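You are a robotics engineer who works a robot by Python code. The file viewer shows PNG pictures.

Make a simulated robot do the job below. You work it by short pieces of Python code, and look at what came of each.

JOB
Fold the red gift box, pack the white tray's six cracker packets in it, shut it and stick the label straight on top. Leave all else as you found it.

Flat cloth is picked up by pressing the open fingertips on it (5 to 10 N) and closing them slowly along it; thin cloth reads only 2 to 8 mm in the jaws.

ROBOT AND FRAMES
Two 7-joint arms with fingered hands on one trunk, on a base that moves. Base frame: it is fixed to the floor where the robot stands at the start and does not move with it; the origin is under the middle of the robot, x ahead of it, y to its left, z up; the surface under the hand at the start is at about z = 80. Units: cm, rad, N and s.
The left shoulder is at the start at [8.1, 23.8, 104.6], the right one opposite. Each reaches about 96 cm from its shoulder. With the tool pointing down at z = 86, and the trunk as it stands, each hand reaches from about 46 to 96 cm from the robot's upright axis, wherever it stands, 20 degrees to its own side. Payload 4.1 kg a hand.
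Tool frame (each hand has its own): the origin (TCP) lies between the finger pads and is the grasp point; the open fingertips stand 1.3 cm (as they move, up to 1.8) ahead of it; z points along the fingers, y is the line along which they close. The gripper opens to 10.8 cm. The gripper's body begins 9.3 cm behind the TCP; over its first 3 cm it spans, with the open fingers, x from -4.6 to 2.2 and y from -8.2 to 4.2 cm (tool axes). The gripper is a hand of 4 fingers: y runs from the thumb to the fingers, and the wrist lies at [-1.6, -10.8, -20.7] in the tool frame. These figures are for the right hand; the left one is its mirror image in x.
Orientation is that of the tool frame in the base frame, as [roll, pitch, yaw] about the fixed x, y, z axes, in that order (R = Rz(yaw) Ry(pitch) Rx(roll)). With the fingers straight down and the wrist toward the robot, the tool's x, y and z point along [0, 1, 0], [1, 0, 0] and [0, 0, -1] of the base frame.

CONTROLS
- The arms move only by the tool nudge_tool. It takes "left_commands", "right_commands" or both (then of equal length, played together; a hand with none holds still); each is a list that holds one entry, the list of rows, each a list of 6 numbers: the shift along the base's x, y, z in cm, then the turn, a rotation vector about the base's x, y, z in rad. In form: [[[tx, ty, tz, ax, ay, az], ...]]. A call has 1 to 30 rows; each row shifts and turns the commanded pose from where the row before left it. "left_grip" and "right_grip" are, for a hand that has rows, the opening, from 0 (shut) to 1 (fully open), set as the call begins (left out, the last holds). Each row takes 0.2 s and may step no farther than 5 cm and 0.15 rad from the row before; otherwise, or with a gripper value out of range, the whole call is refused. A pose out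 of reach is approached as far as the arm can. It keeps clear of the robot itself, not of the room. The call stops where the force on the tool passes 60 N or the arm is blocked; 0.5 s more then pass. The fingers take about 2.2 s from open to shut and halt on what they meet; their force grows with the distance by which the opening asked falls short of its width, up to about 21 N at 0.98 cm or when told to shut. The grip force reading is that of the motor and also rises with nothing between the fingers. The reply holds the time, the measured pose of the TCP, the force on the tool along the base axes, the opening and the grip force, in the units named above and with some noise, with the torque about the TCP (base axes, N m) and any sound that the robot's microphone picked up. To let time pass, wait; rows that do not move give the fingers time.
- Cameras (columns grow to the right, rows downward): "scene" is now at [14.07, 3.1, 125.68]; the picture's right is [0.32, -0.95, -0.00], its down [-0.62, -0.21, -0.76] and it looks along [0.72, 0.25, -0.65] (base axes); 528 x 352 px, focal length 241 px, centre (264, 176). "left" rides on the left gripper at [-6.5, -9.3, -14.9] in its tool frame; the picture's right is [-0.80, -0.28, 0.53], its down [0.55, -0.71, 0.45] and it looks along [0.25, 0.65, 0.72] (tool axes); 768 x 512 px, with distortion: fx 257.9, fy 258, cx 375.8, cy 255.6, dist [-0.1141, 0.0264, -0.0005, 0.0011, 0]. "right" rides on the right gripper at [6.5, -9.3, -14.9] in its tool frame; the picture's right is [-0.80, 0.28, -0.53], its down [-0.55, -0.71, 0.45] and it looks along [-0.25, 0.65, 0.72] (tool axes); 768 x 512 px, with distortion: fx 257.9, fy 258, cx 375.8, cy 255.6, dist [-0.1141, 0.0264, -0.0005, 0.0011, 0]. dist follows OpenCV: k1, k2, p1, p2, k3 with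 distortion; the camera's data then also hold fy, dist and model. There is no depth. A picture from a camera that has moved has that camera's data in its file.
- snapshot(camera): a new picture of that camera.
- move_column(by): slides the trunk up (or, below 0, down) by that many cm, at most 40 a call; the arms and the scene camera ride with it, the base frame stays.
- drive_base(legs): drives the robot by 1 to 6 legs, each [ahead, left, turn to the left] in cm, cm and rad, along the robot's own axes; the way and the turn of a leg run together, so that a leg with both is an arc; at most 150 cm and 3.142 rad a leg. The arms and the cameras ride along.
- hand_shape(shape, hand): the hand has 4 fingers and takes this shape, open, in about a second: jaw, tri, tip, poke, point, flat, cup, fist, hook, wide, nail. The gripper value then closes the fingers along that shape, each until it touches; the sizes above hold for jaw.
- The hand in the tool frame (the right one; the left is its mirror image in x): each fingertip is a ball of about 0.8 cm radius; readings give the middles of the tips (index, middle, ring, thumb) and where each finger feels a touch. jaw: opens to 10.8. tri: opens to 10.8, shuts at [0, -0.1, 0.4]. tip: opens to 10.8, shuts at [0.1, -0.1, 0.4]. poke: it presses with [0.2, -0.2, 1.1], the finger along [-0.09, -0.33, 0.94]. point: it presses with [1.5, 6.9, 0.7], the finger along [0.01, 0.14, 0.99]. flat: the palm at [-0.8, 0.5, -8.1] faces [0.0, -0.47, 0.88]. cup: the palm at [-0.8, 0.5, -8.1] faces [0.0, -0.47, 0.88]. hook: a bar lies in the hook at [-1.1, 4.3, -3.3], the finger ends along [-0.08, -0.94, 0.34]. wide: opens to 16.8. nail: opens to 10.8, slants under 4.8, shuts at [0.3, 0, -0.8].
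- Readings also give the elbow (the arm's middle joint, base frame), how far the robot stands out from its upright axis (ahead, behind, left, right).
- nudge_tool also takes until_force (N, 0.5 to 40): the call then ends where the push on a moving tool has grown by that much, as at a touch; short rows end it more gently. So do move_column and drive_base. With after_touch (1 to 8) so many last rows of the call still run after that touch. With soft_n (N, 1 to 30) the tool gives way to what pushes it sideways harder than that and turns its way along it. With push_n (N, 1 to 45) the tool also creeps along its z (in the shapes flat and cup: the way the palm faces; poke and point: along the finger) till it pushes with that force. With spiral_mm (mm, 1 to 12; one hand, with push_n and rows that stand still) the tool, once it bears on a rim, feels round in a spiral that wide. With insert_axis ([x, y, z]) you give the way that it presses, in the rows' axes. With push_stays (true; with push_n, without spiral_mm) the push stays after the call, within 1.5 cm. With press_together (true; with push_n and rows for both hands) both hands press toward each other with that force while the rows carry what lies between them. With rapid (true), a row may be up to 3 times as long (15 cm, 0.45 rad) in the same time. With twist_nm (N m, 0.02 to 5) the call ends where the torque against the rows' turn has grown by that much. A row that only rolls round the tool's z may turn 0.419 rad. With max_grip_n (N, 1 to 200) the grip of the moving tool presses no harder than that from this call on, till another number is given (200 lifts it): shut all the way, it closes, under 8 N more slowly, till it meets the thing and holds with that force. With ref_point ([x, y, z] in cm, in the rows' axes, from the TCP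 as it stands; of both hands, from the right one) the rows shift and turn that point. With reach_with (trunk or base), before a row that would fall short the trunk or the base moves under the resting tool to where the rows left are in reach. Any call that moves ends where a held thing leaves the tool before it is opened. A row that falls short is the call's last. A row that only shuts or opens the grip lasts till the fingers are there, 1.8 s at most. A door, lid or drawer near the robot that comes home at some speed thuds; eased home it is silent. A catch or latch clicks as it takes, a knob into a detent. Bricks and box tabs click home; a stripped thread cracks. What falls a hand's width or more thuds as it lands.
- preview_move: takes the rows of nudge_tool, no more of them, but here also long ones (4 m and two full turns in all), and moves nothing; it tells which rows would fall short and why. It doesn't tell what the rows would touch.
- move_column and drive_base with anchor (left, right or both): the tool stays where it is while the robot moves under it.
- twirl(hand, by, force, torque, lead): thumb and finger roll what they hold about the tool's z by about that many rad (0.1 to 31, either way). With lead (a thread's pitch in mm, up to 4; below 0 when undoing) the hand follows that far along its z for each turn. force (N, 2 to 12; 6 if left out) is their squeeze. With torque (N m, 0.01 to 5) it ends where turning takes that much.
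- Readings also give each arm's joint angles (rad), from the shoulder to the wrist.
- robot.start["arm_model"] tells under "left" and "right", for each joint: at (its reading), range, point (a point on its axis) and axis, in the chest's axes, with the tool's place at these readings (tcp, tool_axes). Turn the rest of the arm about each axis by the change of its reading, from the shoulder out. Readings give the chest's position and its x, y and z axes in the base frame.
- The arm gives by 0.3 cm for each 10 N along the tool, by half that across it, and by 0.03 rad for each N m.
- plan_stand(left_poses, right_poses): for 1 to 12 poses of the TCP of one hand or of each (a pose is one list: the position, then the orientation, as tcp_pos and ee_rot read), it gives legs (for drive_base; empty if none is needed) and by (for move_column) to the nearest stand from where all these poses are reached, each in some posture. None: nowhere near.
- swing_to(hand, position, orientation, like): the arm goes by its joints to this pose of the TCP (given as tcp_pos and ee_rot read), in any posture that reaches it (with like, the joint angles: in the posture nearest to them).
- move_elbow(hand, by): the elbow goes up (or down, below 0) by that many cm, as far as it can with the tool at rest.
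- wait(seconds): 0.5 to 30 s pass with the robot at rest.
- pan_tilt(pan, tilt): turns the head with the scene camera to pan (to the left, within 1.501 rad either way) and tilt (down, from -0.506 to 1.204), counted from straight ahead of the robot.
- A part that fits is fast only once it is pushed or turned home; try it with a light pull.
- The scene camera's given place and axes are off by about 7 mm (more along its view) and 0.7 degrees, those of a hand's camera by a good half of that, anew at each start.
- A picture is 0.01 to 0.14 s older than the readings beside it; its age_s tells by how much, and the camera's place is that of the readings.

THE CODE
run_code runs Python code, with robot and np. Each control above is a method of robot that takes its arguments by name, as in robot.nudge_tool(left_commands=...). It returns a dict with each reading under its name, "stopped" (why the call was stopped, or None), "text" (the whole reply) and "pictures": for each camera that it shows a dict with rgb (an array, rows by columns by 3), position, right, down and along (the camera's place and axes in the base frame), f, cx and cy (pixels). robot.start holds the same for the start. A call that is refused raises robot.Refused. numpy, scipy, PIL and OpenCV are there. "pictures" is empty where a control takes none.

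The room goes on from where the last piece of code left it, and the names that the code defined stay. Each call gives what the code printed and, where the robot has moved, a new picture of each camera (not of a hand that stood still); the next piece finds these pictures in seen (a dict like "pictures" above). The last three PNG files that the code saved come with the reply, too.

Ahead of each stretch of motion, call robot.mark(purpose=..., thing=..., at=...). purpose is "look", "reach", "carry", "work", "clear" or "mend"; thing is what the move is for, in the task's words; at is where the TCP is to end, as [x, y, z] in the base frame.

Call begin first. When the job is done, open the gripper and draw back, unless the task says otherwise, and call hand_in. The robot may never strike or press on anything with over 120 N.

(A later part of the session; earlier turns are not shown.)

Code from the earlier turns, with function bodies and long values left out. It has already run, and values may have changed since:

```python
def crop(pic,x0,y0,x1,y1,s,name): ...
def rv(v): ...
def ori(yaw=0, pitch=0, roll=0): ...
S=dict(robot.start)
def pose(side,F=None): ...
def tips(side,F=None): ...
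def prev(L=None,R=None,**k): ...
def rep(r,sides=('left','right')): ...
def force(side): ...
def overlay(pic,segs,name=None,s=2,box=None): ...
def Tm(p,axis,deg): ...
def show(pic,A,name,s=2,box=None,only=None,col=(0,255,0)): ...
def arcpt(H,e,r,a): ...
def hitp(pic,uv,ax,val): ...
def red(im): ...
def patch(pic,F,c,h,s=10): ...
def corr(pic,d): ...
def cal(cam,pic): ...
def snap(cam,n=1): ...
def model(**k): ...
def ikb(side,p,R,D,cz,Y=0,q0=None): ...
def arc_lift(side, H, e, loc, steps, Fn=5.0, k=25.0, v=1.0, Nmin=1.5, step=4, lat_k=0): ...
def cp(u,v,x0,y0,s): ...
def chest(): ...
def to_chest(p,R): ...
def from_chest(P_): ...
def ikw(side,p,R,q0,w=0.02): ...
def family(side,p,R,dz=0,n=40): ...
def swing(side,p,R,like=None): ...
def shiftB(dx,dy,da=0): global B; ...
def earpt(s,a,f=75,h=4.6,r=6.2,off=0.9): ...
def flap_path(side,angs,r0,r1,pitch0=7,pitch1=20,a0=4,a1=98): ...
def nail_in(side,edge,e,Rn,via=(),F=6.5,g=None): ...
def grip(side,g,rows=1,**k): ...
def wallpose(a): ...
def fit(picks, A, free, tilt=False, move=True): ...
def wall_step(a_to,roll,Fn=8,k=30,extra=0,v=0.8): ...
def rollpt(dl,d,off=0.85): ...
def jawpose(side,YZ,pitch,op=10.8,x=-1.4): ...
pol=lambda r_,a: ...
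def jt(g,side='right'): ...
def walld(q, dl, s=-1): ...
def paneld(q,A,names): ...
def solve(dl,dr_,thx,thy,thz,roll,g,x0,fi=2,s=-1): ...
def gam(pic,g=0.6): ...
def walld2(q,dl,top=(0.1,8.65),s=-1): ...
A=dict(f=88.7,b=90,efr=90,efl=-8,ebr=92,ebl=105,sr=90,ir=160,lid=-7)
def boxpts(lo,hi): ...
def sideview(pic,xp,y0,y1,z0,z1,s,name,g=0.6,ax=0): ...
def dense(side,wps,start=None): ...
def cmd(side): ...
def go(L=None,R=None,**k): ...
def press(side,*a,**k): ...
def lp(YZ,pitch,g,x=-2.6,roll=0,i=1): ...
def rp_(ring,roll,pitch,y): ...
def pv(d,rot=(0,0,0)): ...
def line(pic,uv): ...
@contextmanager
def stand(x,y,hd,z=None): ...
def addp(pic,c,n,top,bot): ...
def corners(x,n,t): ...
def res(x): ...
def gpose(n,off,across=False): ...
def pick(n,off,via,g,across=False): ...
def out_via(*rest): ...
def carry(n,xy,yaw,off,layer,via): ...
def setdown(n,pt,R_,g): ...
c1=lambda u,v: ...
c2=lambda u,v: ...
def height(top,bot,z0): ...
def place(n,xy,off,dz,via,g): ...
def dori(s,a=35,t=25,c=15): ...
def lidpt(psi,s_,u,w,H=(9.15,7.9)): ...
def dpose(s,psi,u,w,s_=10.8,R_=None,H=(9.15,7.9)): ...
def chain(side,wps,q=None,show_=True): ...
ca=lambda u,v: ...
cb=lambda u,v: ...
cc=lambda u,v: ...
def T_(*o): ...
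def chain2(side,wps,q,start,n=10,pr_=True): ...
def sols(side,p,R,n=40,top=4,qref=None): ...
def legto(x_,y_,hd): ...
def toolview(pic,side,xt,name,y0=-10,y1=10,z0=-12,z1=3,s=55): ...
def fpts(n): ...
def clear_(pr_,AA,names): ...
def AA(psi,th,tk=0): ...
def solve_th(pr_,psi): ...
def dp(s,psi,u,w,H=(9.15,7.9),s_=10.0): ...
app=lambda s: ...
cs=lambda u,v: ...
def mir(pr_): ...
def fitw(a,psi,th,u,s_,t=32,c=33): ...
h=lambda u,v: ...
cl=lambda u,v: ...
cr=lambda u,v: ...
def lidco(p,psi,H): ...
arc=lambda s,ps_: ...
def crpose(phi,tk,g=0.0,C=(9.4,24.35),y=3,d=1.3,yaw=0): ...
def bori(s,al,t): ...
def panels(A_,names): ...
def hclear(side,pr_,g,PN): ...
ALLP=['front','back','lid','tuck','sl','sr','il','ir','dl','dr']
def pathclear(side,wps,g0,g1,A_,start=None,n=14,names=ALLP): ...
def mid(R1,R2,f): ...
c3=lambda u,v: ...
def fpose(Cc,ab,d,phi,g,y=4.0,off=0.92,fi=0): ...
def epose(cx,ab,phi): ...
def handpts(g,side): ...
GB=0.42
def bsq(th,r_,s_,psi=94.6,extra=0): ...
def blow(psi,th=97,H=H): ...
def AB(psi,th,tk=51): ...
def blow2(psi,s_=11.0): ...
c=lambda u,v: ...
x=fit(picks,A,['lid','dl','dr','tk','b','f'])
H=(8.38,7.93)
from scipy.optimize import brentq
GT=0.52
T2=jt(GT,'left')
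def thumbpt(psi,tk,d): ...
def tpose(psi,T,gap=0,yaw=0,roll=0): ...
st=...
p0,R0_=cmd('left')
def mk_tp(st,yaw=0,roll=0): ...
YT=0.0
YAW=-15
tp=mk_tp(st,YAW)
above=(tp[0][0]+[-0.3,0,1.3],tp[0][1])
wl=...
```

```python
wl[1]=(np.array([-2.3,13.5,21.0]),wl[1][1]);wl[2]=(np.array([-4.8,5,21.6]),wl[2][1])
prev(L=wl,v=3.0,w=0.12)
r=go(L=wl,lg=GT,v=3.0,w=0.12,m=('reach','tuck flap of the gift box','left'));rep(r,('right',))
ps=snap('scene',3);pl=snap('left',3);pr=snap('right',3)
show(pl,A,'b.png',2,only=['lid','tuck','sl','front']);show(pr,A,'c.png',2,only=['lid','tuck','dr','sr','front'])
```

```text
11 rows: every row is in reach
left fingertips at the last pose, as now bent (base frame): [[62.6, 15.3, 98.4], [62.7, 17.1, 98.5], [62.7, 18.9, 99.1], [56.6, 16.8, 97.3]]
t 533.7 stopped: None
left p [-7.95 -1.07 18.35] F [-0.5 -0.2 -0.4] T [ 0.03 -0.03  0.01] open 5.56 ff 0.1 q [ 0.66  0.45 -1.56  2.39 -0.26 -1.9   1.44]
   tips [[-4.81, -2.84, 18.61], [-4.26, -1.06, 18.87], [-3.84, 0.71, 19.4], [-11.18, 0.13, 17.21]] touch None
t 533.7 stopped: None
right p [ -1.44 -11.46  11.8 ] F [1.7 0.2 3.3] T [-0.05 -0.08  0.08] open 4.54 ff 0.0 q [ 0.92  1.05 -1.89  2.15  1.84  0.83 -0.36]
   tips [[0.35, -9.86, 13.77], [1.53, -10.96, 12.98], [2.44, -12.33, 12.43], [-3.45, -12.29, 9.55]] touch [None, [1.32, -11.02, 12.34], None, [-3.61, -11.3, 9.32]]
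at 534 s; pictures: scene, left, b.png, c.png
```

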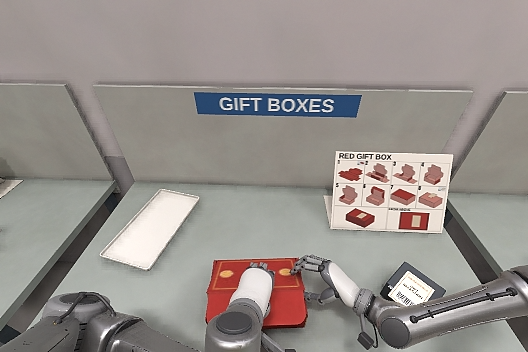

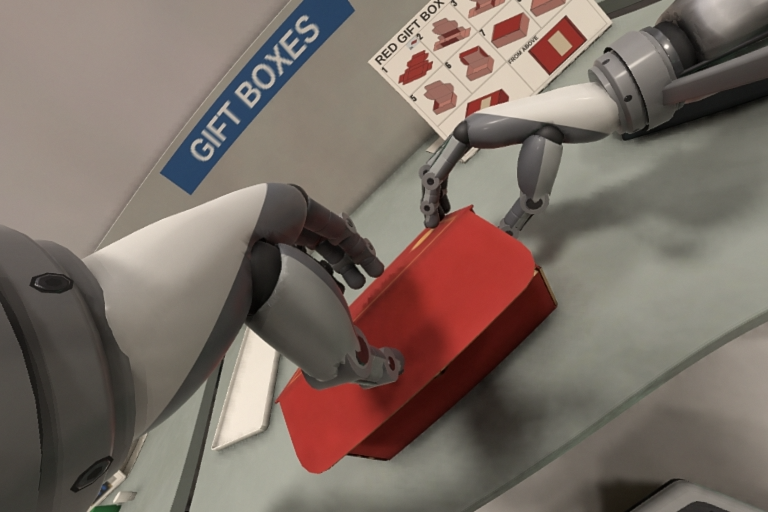

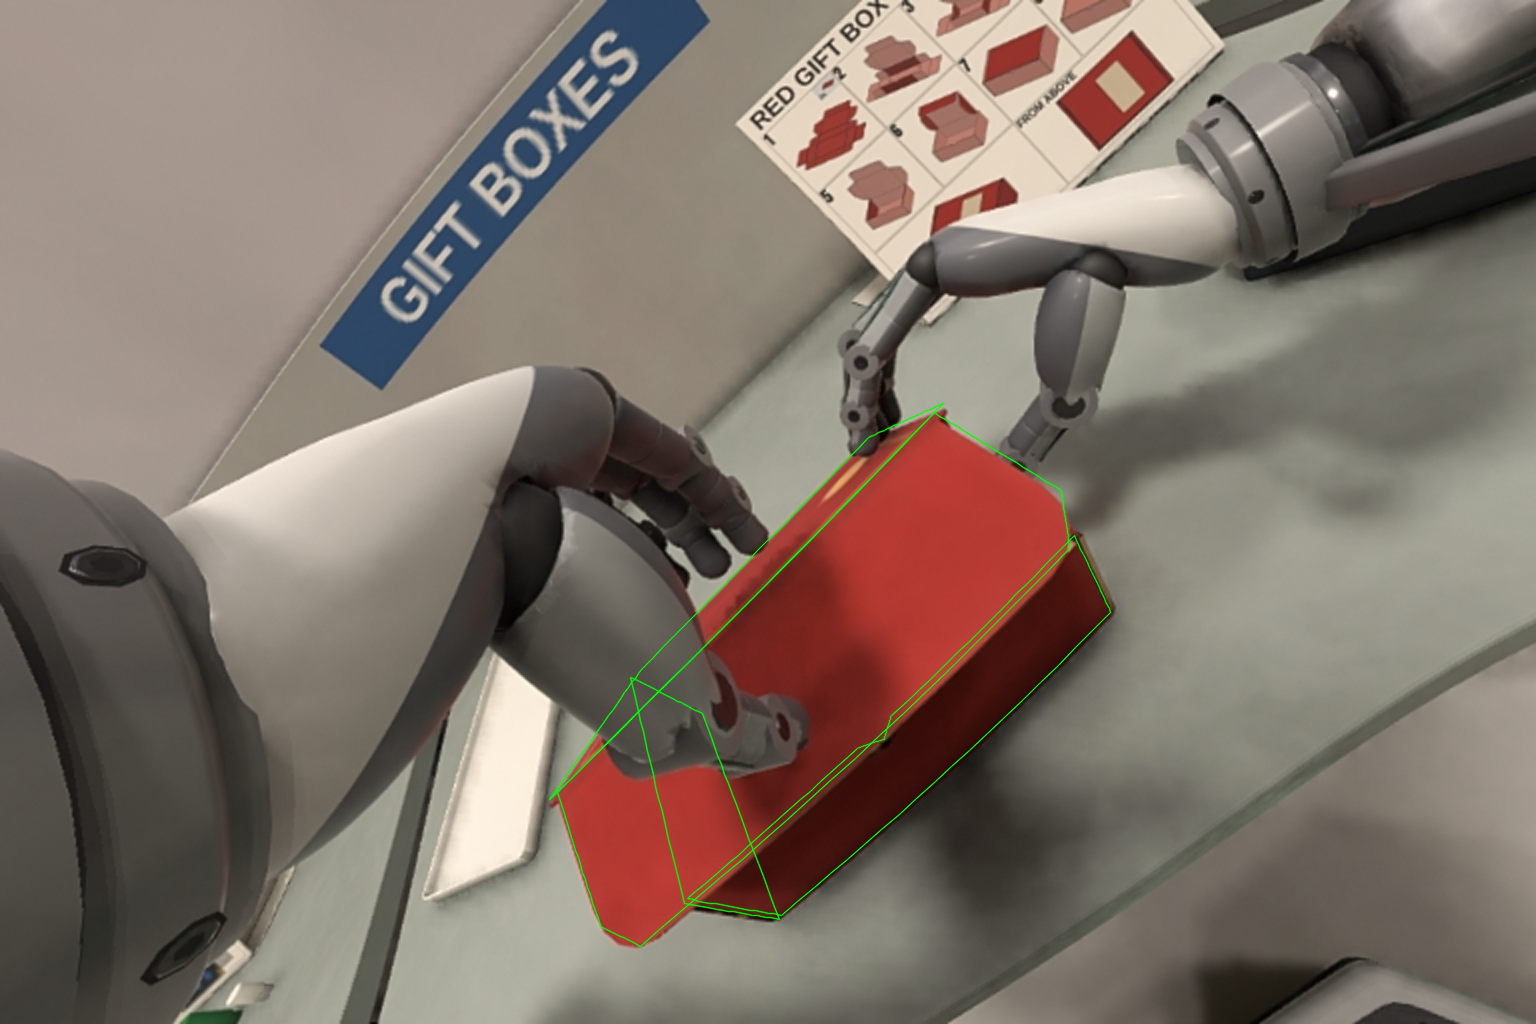

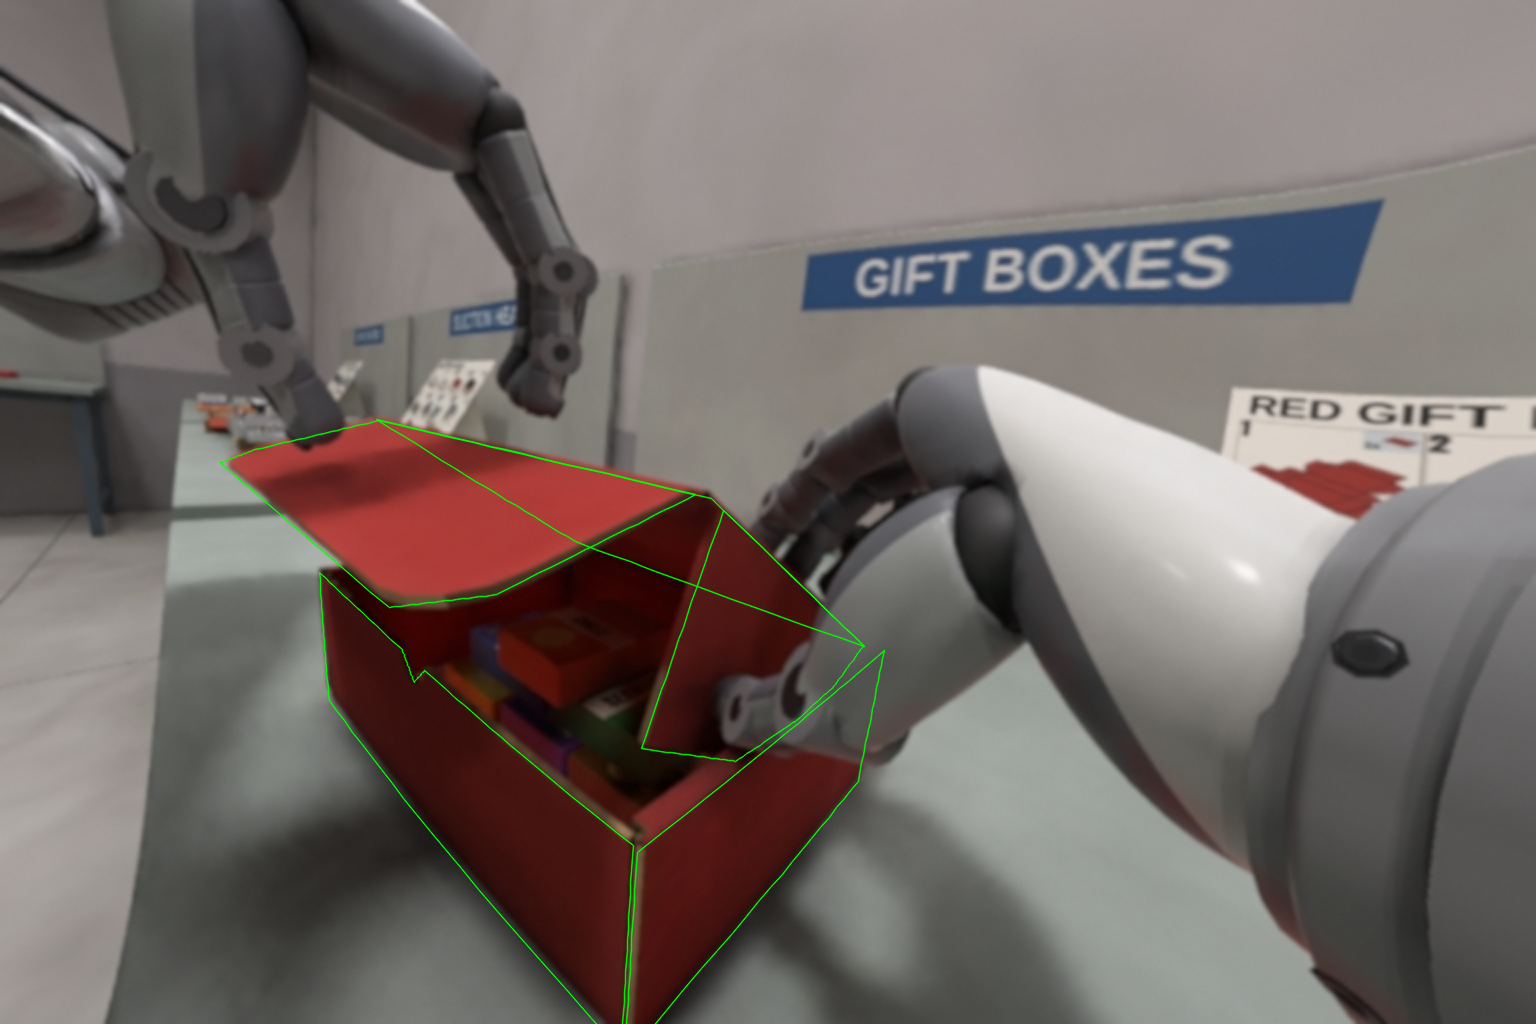

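```python
st1=[(31.5,48,5.4,0.3),(31.5,60,5.4,0.2),(31.3,72,5.3,0.2),(31.2,85,5.2,0.2),(31,98,5.1,0.1),(31,106,5.05,0.05),(31,113,5.0,0)]
tp=mk_tp(st1,YAW)
r=go(L=tp,v=1.0,w=0.08,until_force=10,m=('work','tuck flap of the gift box','left'));rep(r,('right',))
ps=snap('scene',3);pl=snap('left',3);pr=snap('right',3);A.update(tk=113,lid=59.2)
show(pl,A,'b.png',2,only=['lid','tuck','sl','front']);show(pr,A,'c.png',2,only=['lid','tuck','dr','sr','front'])
```

```text
t 537.0 stopped: None
left p [-4.56 -1.29 13.71] F [-2.2  1.9  2.5] T [0.02 0.1  0.04] open 5.61 ff 0.0 q [ 0.57  0.48 -1.66  2.1  -0.7  -1.67  1.49]
   tips [[-1.63, -3.09, 15.05], [-1.23, -1.3, 15.39], [-1.0, 0.47, 16.03], [-7.31, -0.04, 11.72]] touch [[-1.79, -3.07, 14.45], None, None, [-6.82, -0.13, 11.22]]
t 537.0 stopped: None
right p [ -1.41 -11.54  11.88] F [ 0.5 -1.9  0.2] T [-0.01 -0.02  0.03] open 4.36 ff 0.0 q [ 0.92  1.05 -1.89  2.15  1.84  0.83 -0.36]
   tips [[0.39, -9.94, 13.84], [1.55, -11.05, 12.95], [2.48, -12.42, 12.51], [-3.42, -12.24, 9.69]] touch [None, [1.21, -11.01, 12.33], None, [-3.52, -11.4, 9.31]]
at 537 s; pictures: scene, left, b.png, c.png
```

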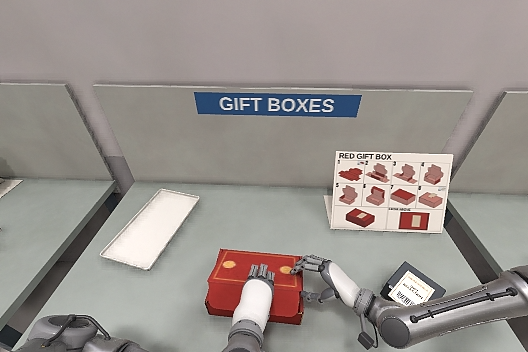

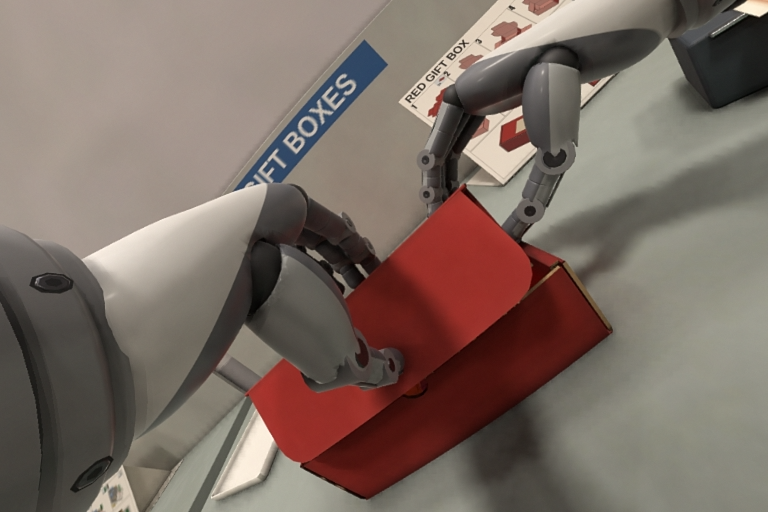

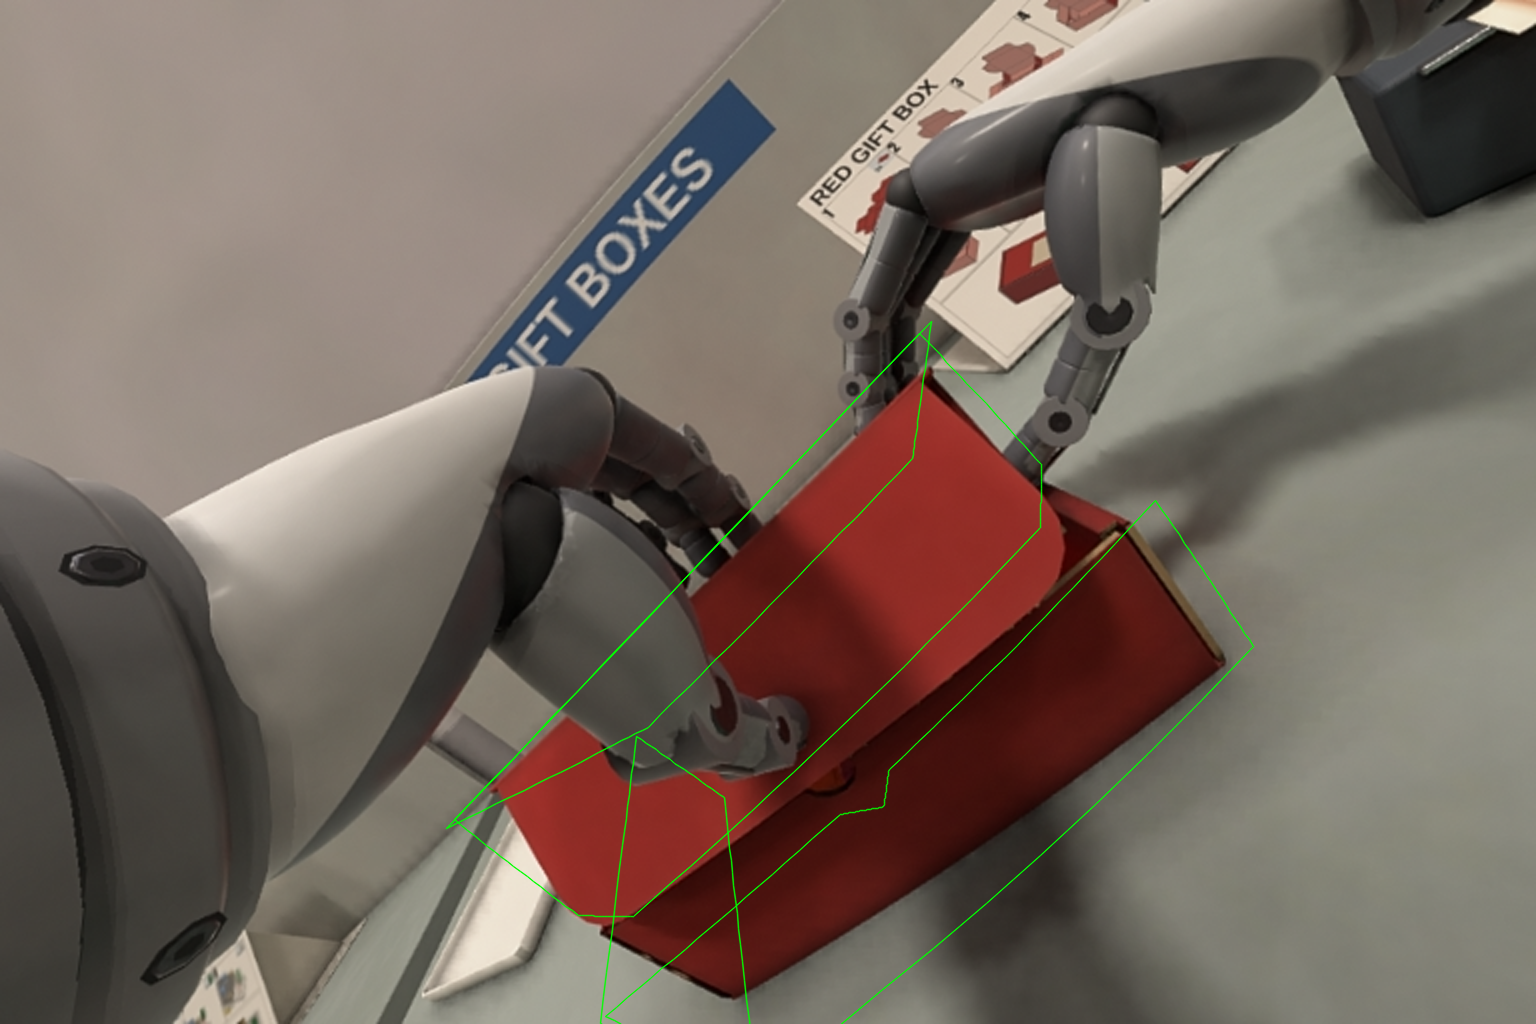

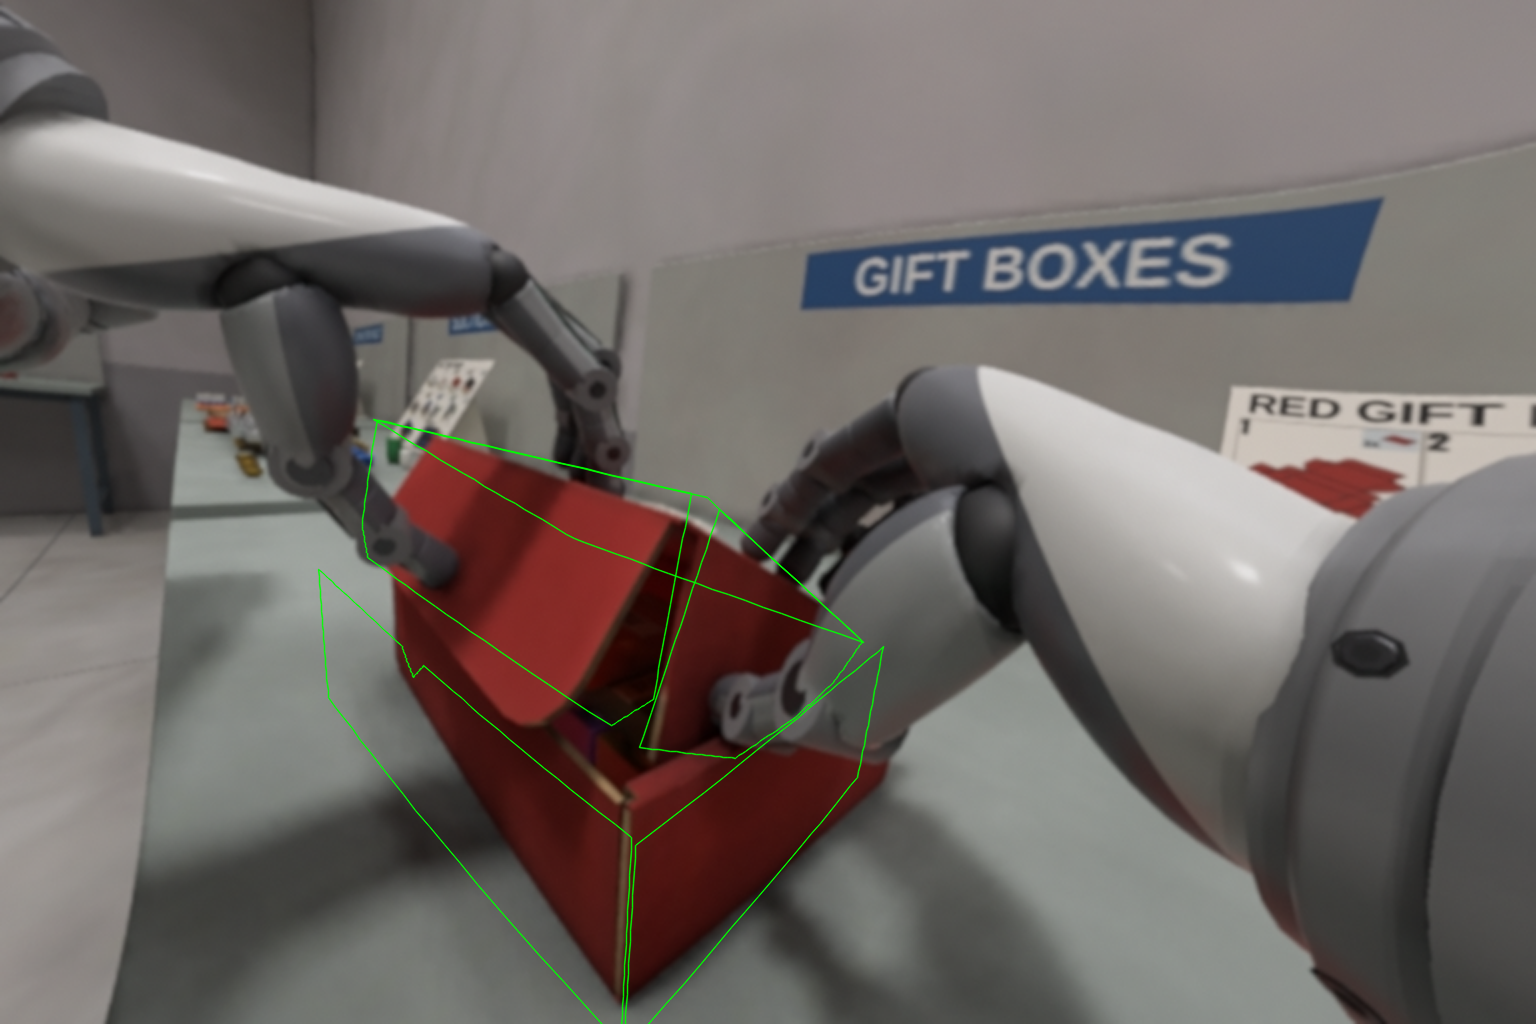

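```python
crop(gam(pl),220,160,640,512,3,'a.png');crop(gam(pr),170,200,470,512,4,'b.png');crop(gam(ps),190,235,325,335,8,'c.png')
```

```text
at 537 s; pictures: a.png, b.png, c.png
```

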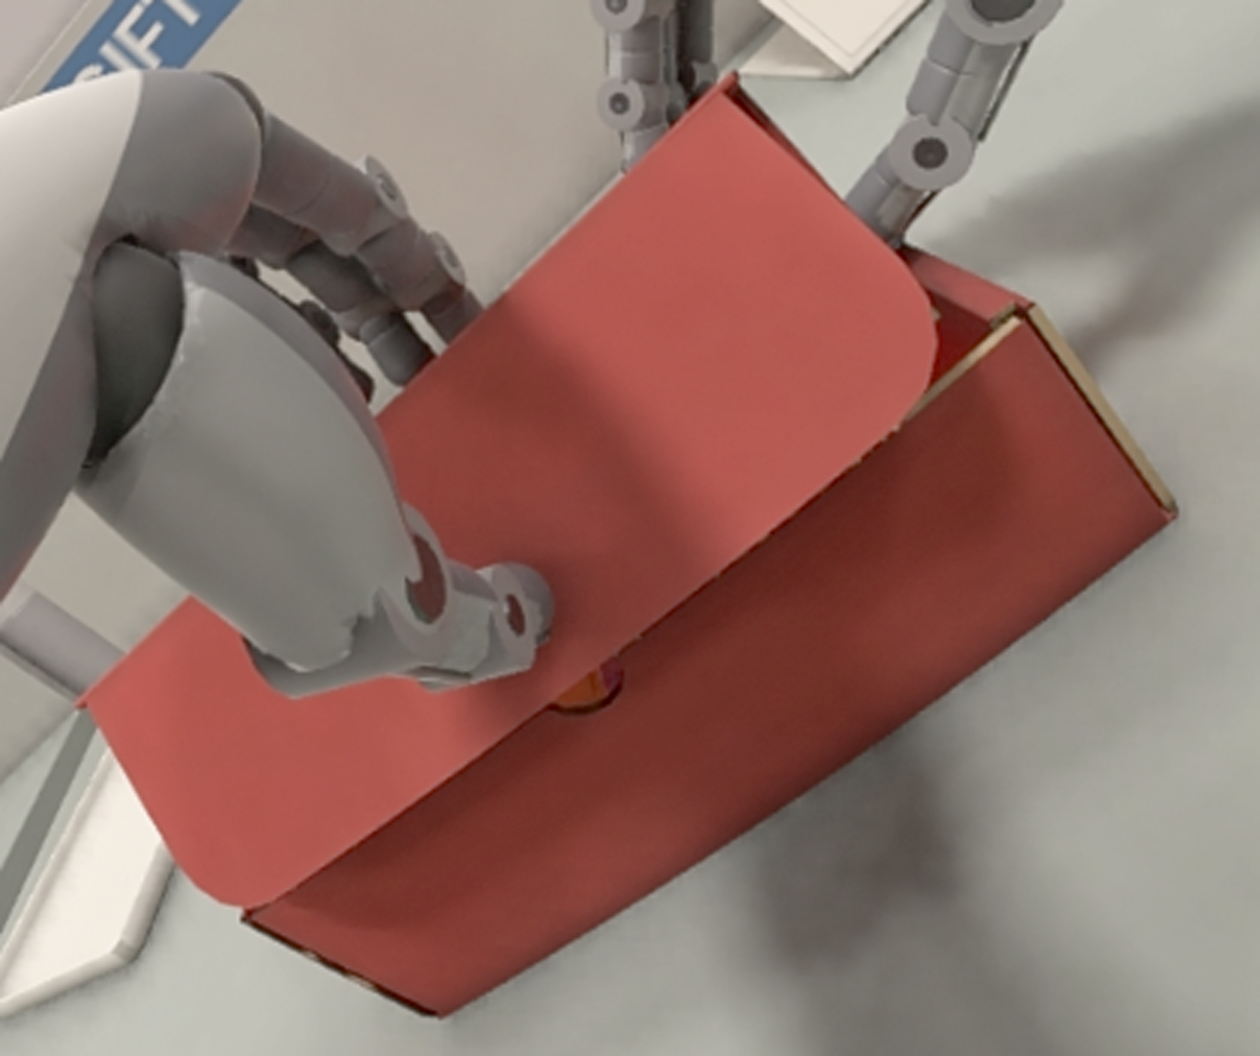

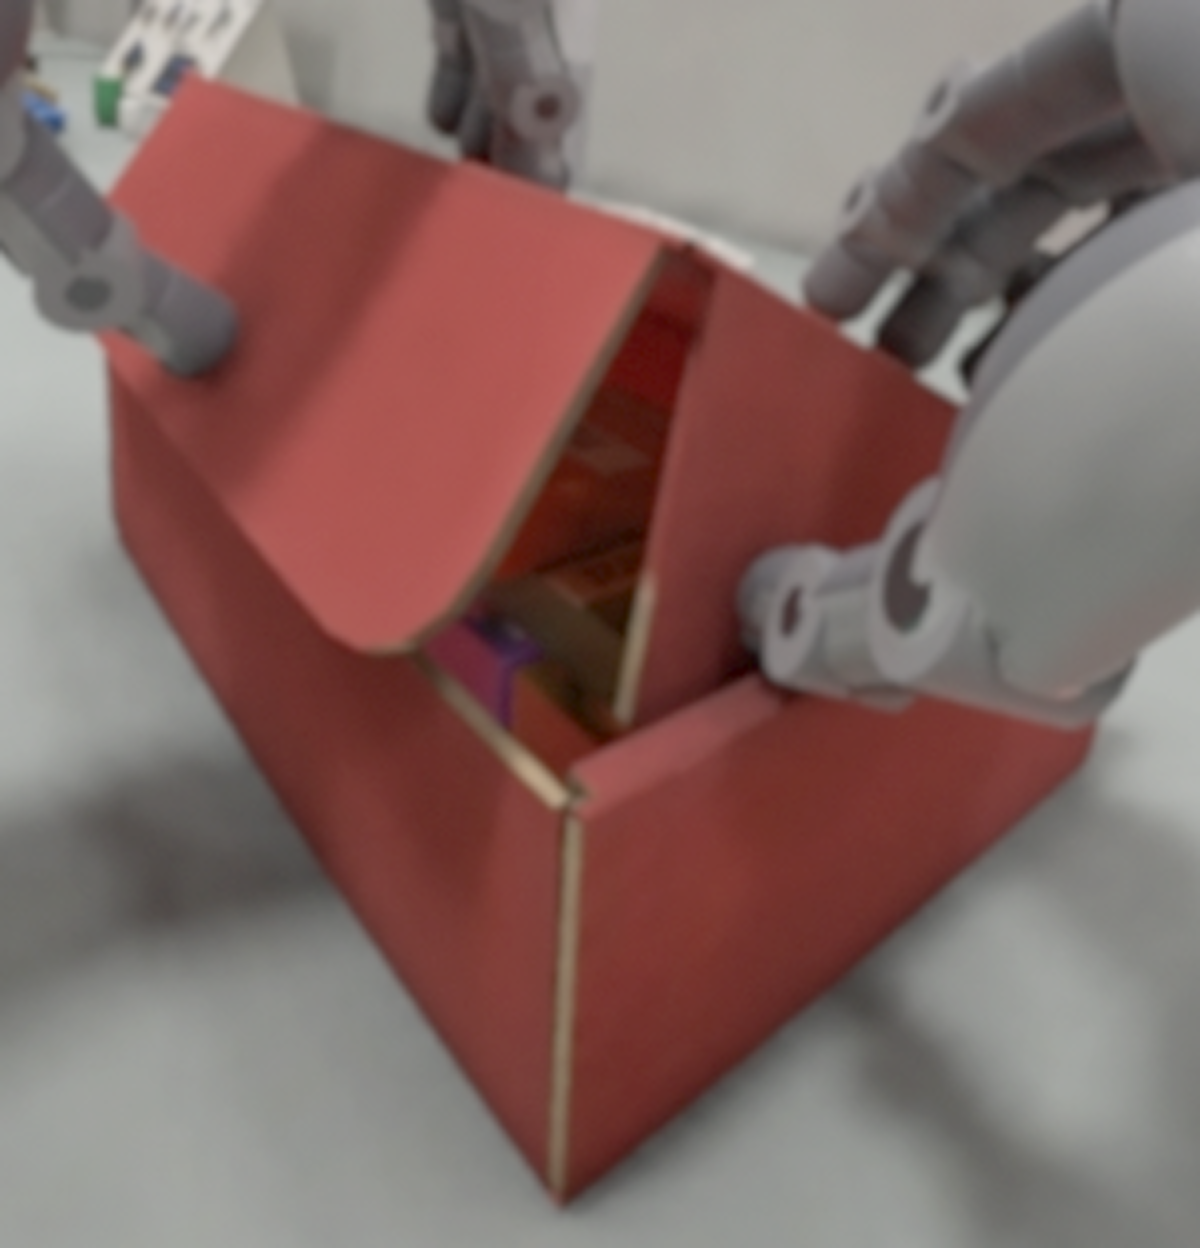

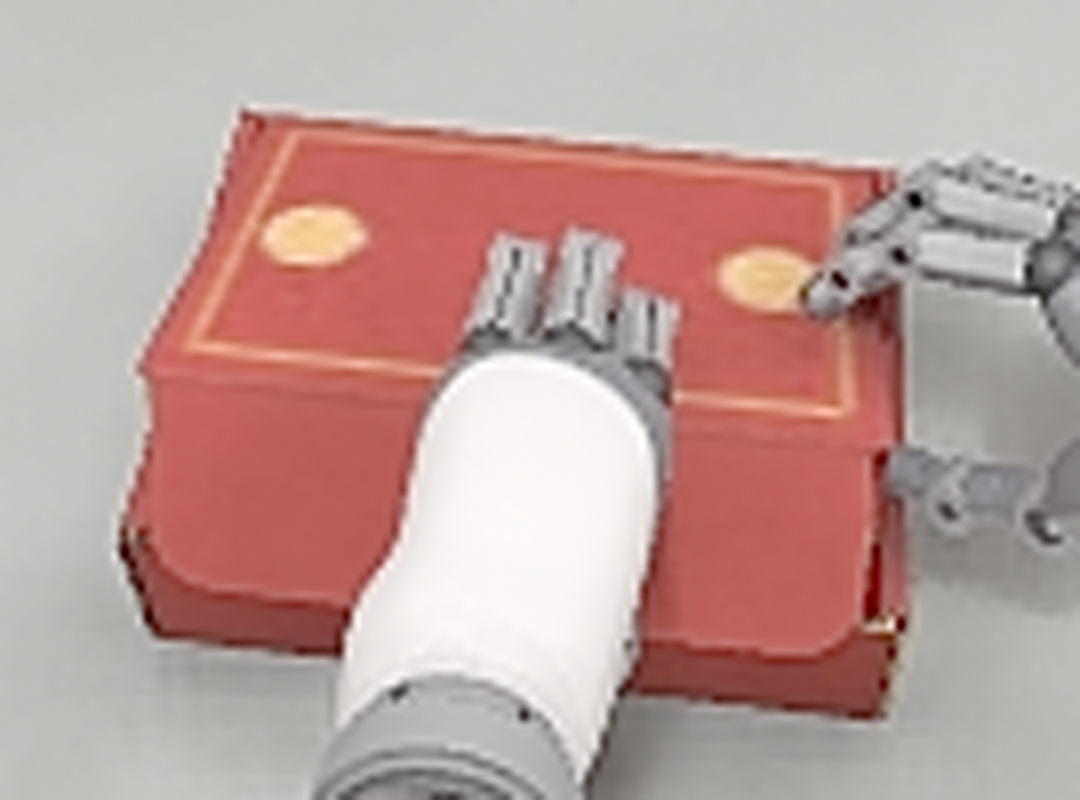

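```python
cl=lambda u,v:cp(u,v,220,160,3);cr=lambda u,v:cp(u,v,170,200,4);c=lambda u,v:cp(u,v,190,235,8)
picks=[(pl,cl(735,80),'lid',1),(pl,cl(80,706),'lid',2),(pl,cl(1020,314),'front',1),(pl,cl(250,914),'front',5),(pl,cl(1175,514),'base',0),(pl,cl(440,1016),'base',3),(pl,cl(238,903),'tuck',3),(pl,cl(925,385),'tuck',2),
(pr,cr(692,247),'lid',1),(pr,cr(186,75),'lid',2),(pr,cr(560,800),'front',1),(pr,cr(560,1205),'base',0),(pr,cr(118,520),'base',3),(pr,cr(1088,760),'base',1),(pr,cr(622,722),'dr',4),(pr,cr(350,645),'tuck',2),
(ps,c(155,638),'base',3),(ps,c(886,718),'base',0),(ps,c(140,372),'lid',2),(ps,c(888,452),'lid',1),(ps,c(243,112),'sl',2),(ps,c(900,626),'front',1)]
A['tk']=85
x=fit(picks,A,['lid','dl','dr','tk','b','f'])
psi=180-x[10]-x[6];print(psi)
```

```text
shift [ 2.39 -0.08] turn -7.66 z -0.00 tilt [-0. -0.] {'lid': np.float64(63.0), 'dl': np.float64(96.0), 'dr': np.float64(91.6), 'tk': np.float64(84.0), 'b': np.float64(89.7), 'f': np.float64(88.5)}
[[-1.5, -4.9], [-1.6, -2.6], [-2.1, -3.0], [-1.8, -0.9], [-3.2, -3.8], [-0.9, -1.9], [5.6, 1.0], [-0.1, 0.5], [0.7, 0.6], [-0.2, -0.5], [-1.6, 1.6], [-0.9, 0.4], [-1.7, 4.3], [-2.6, 0.7], [0.2, -0.2], [-0.5, 4.5], [0.2, 0.1], [-0.5, -0.3], [-0.3, -0.1], [0.6, -1.1], [-0.1, -0.1], [-0.4, 0.2]]
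27.22777325481286
at 537 s; pictures: none, as the robot has not moved
```

```python
shiftB(x[0],x[1],np.degrees(x[2]));A.update(lid=63,b=89.7,f=88.8,tk=84,dl=90,dr=91);H=(8.41,7.93)
print(np.round(tips('left'),2),[lidco(t,27.2,H) for t in tips('left')]);print(np.round(tips('right'),2))
pR,RR=cmd('right');Rb=ori(90,8,0)
wr=[(pR+[0.3,-3.2,1.6],RR),(np.array([6.5,-16.5,14.5]),mid(RR,Rb,0.5)),(np.array([12.5,-10.5,10.]),mid(RR,Rb,0.9)),(np.array([11.3,-6,5.8]),Rb)]
pathclear('right',wr,GB,GB,A);prev(R=wr+[(np.array([10.2,-6,5.8]),Rb)],v=3,w=0.12)
q=chain2('right',wr,np.array(S['right_joint angles']),pose('right'))
print(hclear('right',(np.array([10.35,-6,5.8]),Rb),GB,panels(A,ALLP)))
```

```text
[[-3.59 -3.52 15.05]
 [-3.44 -1.69 15.39]
 [-3.44  0.1  16.03]
 [-9.62 -1.25 11.72]] [(np.float64(13.92), np.float64(-0.84), np.float64(-3.52)), (np.float64(13.94), np.float64(-1.22), np.float64(-1.69)), (np.float64(14.24), np.float64(-1.79), np.float64(0.1)), (np.float64(17.77), np.float64(4.88), np.float64(-1.25))]
[[ -0.67 -10.03  13.84]
 [  0.62 -10.98  12.95]
 [  1.73 -12.21  12.51]
 [ -4.14 -12.82   9.69]]
  [ -1.8 -15.1  13.4] {'index': (0.39, 'lid'), 'middle': (0.27, 'lid'), 'ring': (0.35, 'lid'), 'thumb': (0.69, 'dr'), 'body': (7.29, 'lid'), 'cam': (12.83, 'lid')}
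  [  6.5 -16.5  14.5] {'index': (2.52, 'lid'), 'middle': (2.97, 'lid'), 'ring': (3.69, 'lid'), 'thumb': (3.81, 'dr'), 'body': (10.77, 'lid'), 'cam': (14.84, 'lid')}
  [ 12.5 -10.5  10. ] {'index': (3.06, 'lid'), 'middle': (4.41, 'back'), 'ring': (5.68, 'sr'), 'thumb': (2.61, 'sr'), 'body': (10.39, 'sr'), 'cam': (13.14, 'lid')}
  [11.3 -6.   5.8] {'index': (1.09, 'back'), 'middle': (2.95, 'back'), 'ring': (4.75, 'back'), 'thumb': (2.07, 'back'), 'body': (6.35, 'lid'), 'cam': (7.42, 'lid')}
14 rows: every row is in reach
right fingertips at the last pose, as now bent (base frame): [[79.1, 17.4, 85.8], [80.9, 17.5, 85.7], [82.6, 17.7, 86.2], [80.7, 11.5, 85.1]]
   [ -2. -15.  13.] [ 0.93  1.14 -1.91  2.17  1.76  0.81 -0.26] 0.0 [-15. -58.  45.]
   [  6. -16.  14.] [ 1.32  1.1  -2.14  1.94  1.34  0.46  0.1 ] 0.0 [ -9. -53.  54.]
   [ 12. -10.  10.] [ 1.51  0.72 -2.38  1.57  0.99  0.46  0.45] 0.0 [ -2. -40.  55.]
   [11. -6.  6.] [ 1.47  0.58 -2.35  1.49  0.94  0.37  0.47] 0.0 [ -1. -35.  52.]
{'index': (0.14, 'back'), 'middle': (2.0, 'back'), 'ring': (3.8, 'back'), 'thumb': (1.13, 'back'), 'body': (5.92, 'lid'), 'cam': (7.06, 'lid')}
at 537 s; pictures: scene
```

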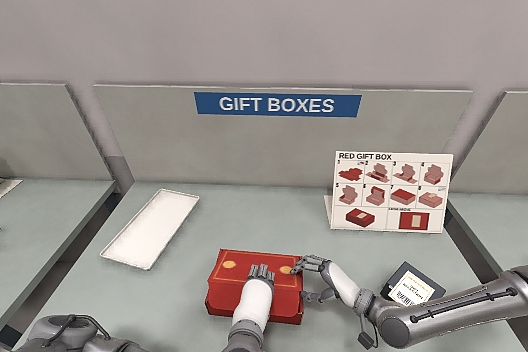

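```python
wr=wr[:3]+[(np.array([11.6,-6,6.3]),Rb),(np.array([10.35,-4.7,5.6]),Rb)]
r=go(R=wr,v=2.8,w=0.12,m=('mend','back wall of the gift box','right'));rep(r,('left',))
ps=snap('scene',3);pl=snap('left',3);pr=snap('right',3)
show(pl,A,'b.png',2,only=['lid','tuck','sr','front']);show(pr,A,'c.png',2,only=['lid','tuck','dr','sr','back'])
```

```text
t 540.4 stopped: None
right p [10.55 -4.68  5.73] F [ 3.1 -0.2  0.2] T [ 0.07  0.09 -0.08] open 4.5 ff 0.0 q [ 1.45  0.6  -2.28  1.54  0.96  0.28  0.41]
   tips [[9.78, -1.71, 5.73], [11.57, -1.68, 5.74], [13.19, -1.66, 6.19], [10.85, -7.7, 5.0]] touch [[8.99, -1.07, 7.83], None, None, None]
t 540.4 stopped: None
left p [-6.76 -2.13 13.69] F [-2.6  0.5  2.6] T [0.01 0.08 0.  ] open 5.63 ff 0.0 q [ 0.57  0.48 -1.66  2.1  -0.7  -1.67  1.49]
   tips [[-3.68, -3.4, 15.03], [-3.46, -1.69, 15.36], [-3.47, 0.09, 16.0], [-9.69, -1.09, 11.54]] touch [[-4.03, -3.42, 14.39], None, None, [-9.3, -1.32, 10.92]]
at 540 s; pictures: scene, right, b.png, c.png
```

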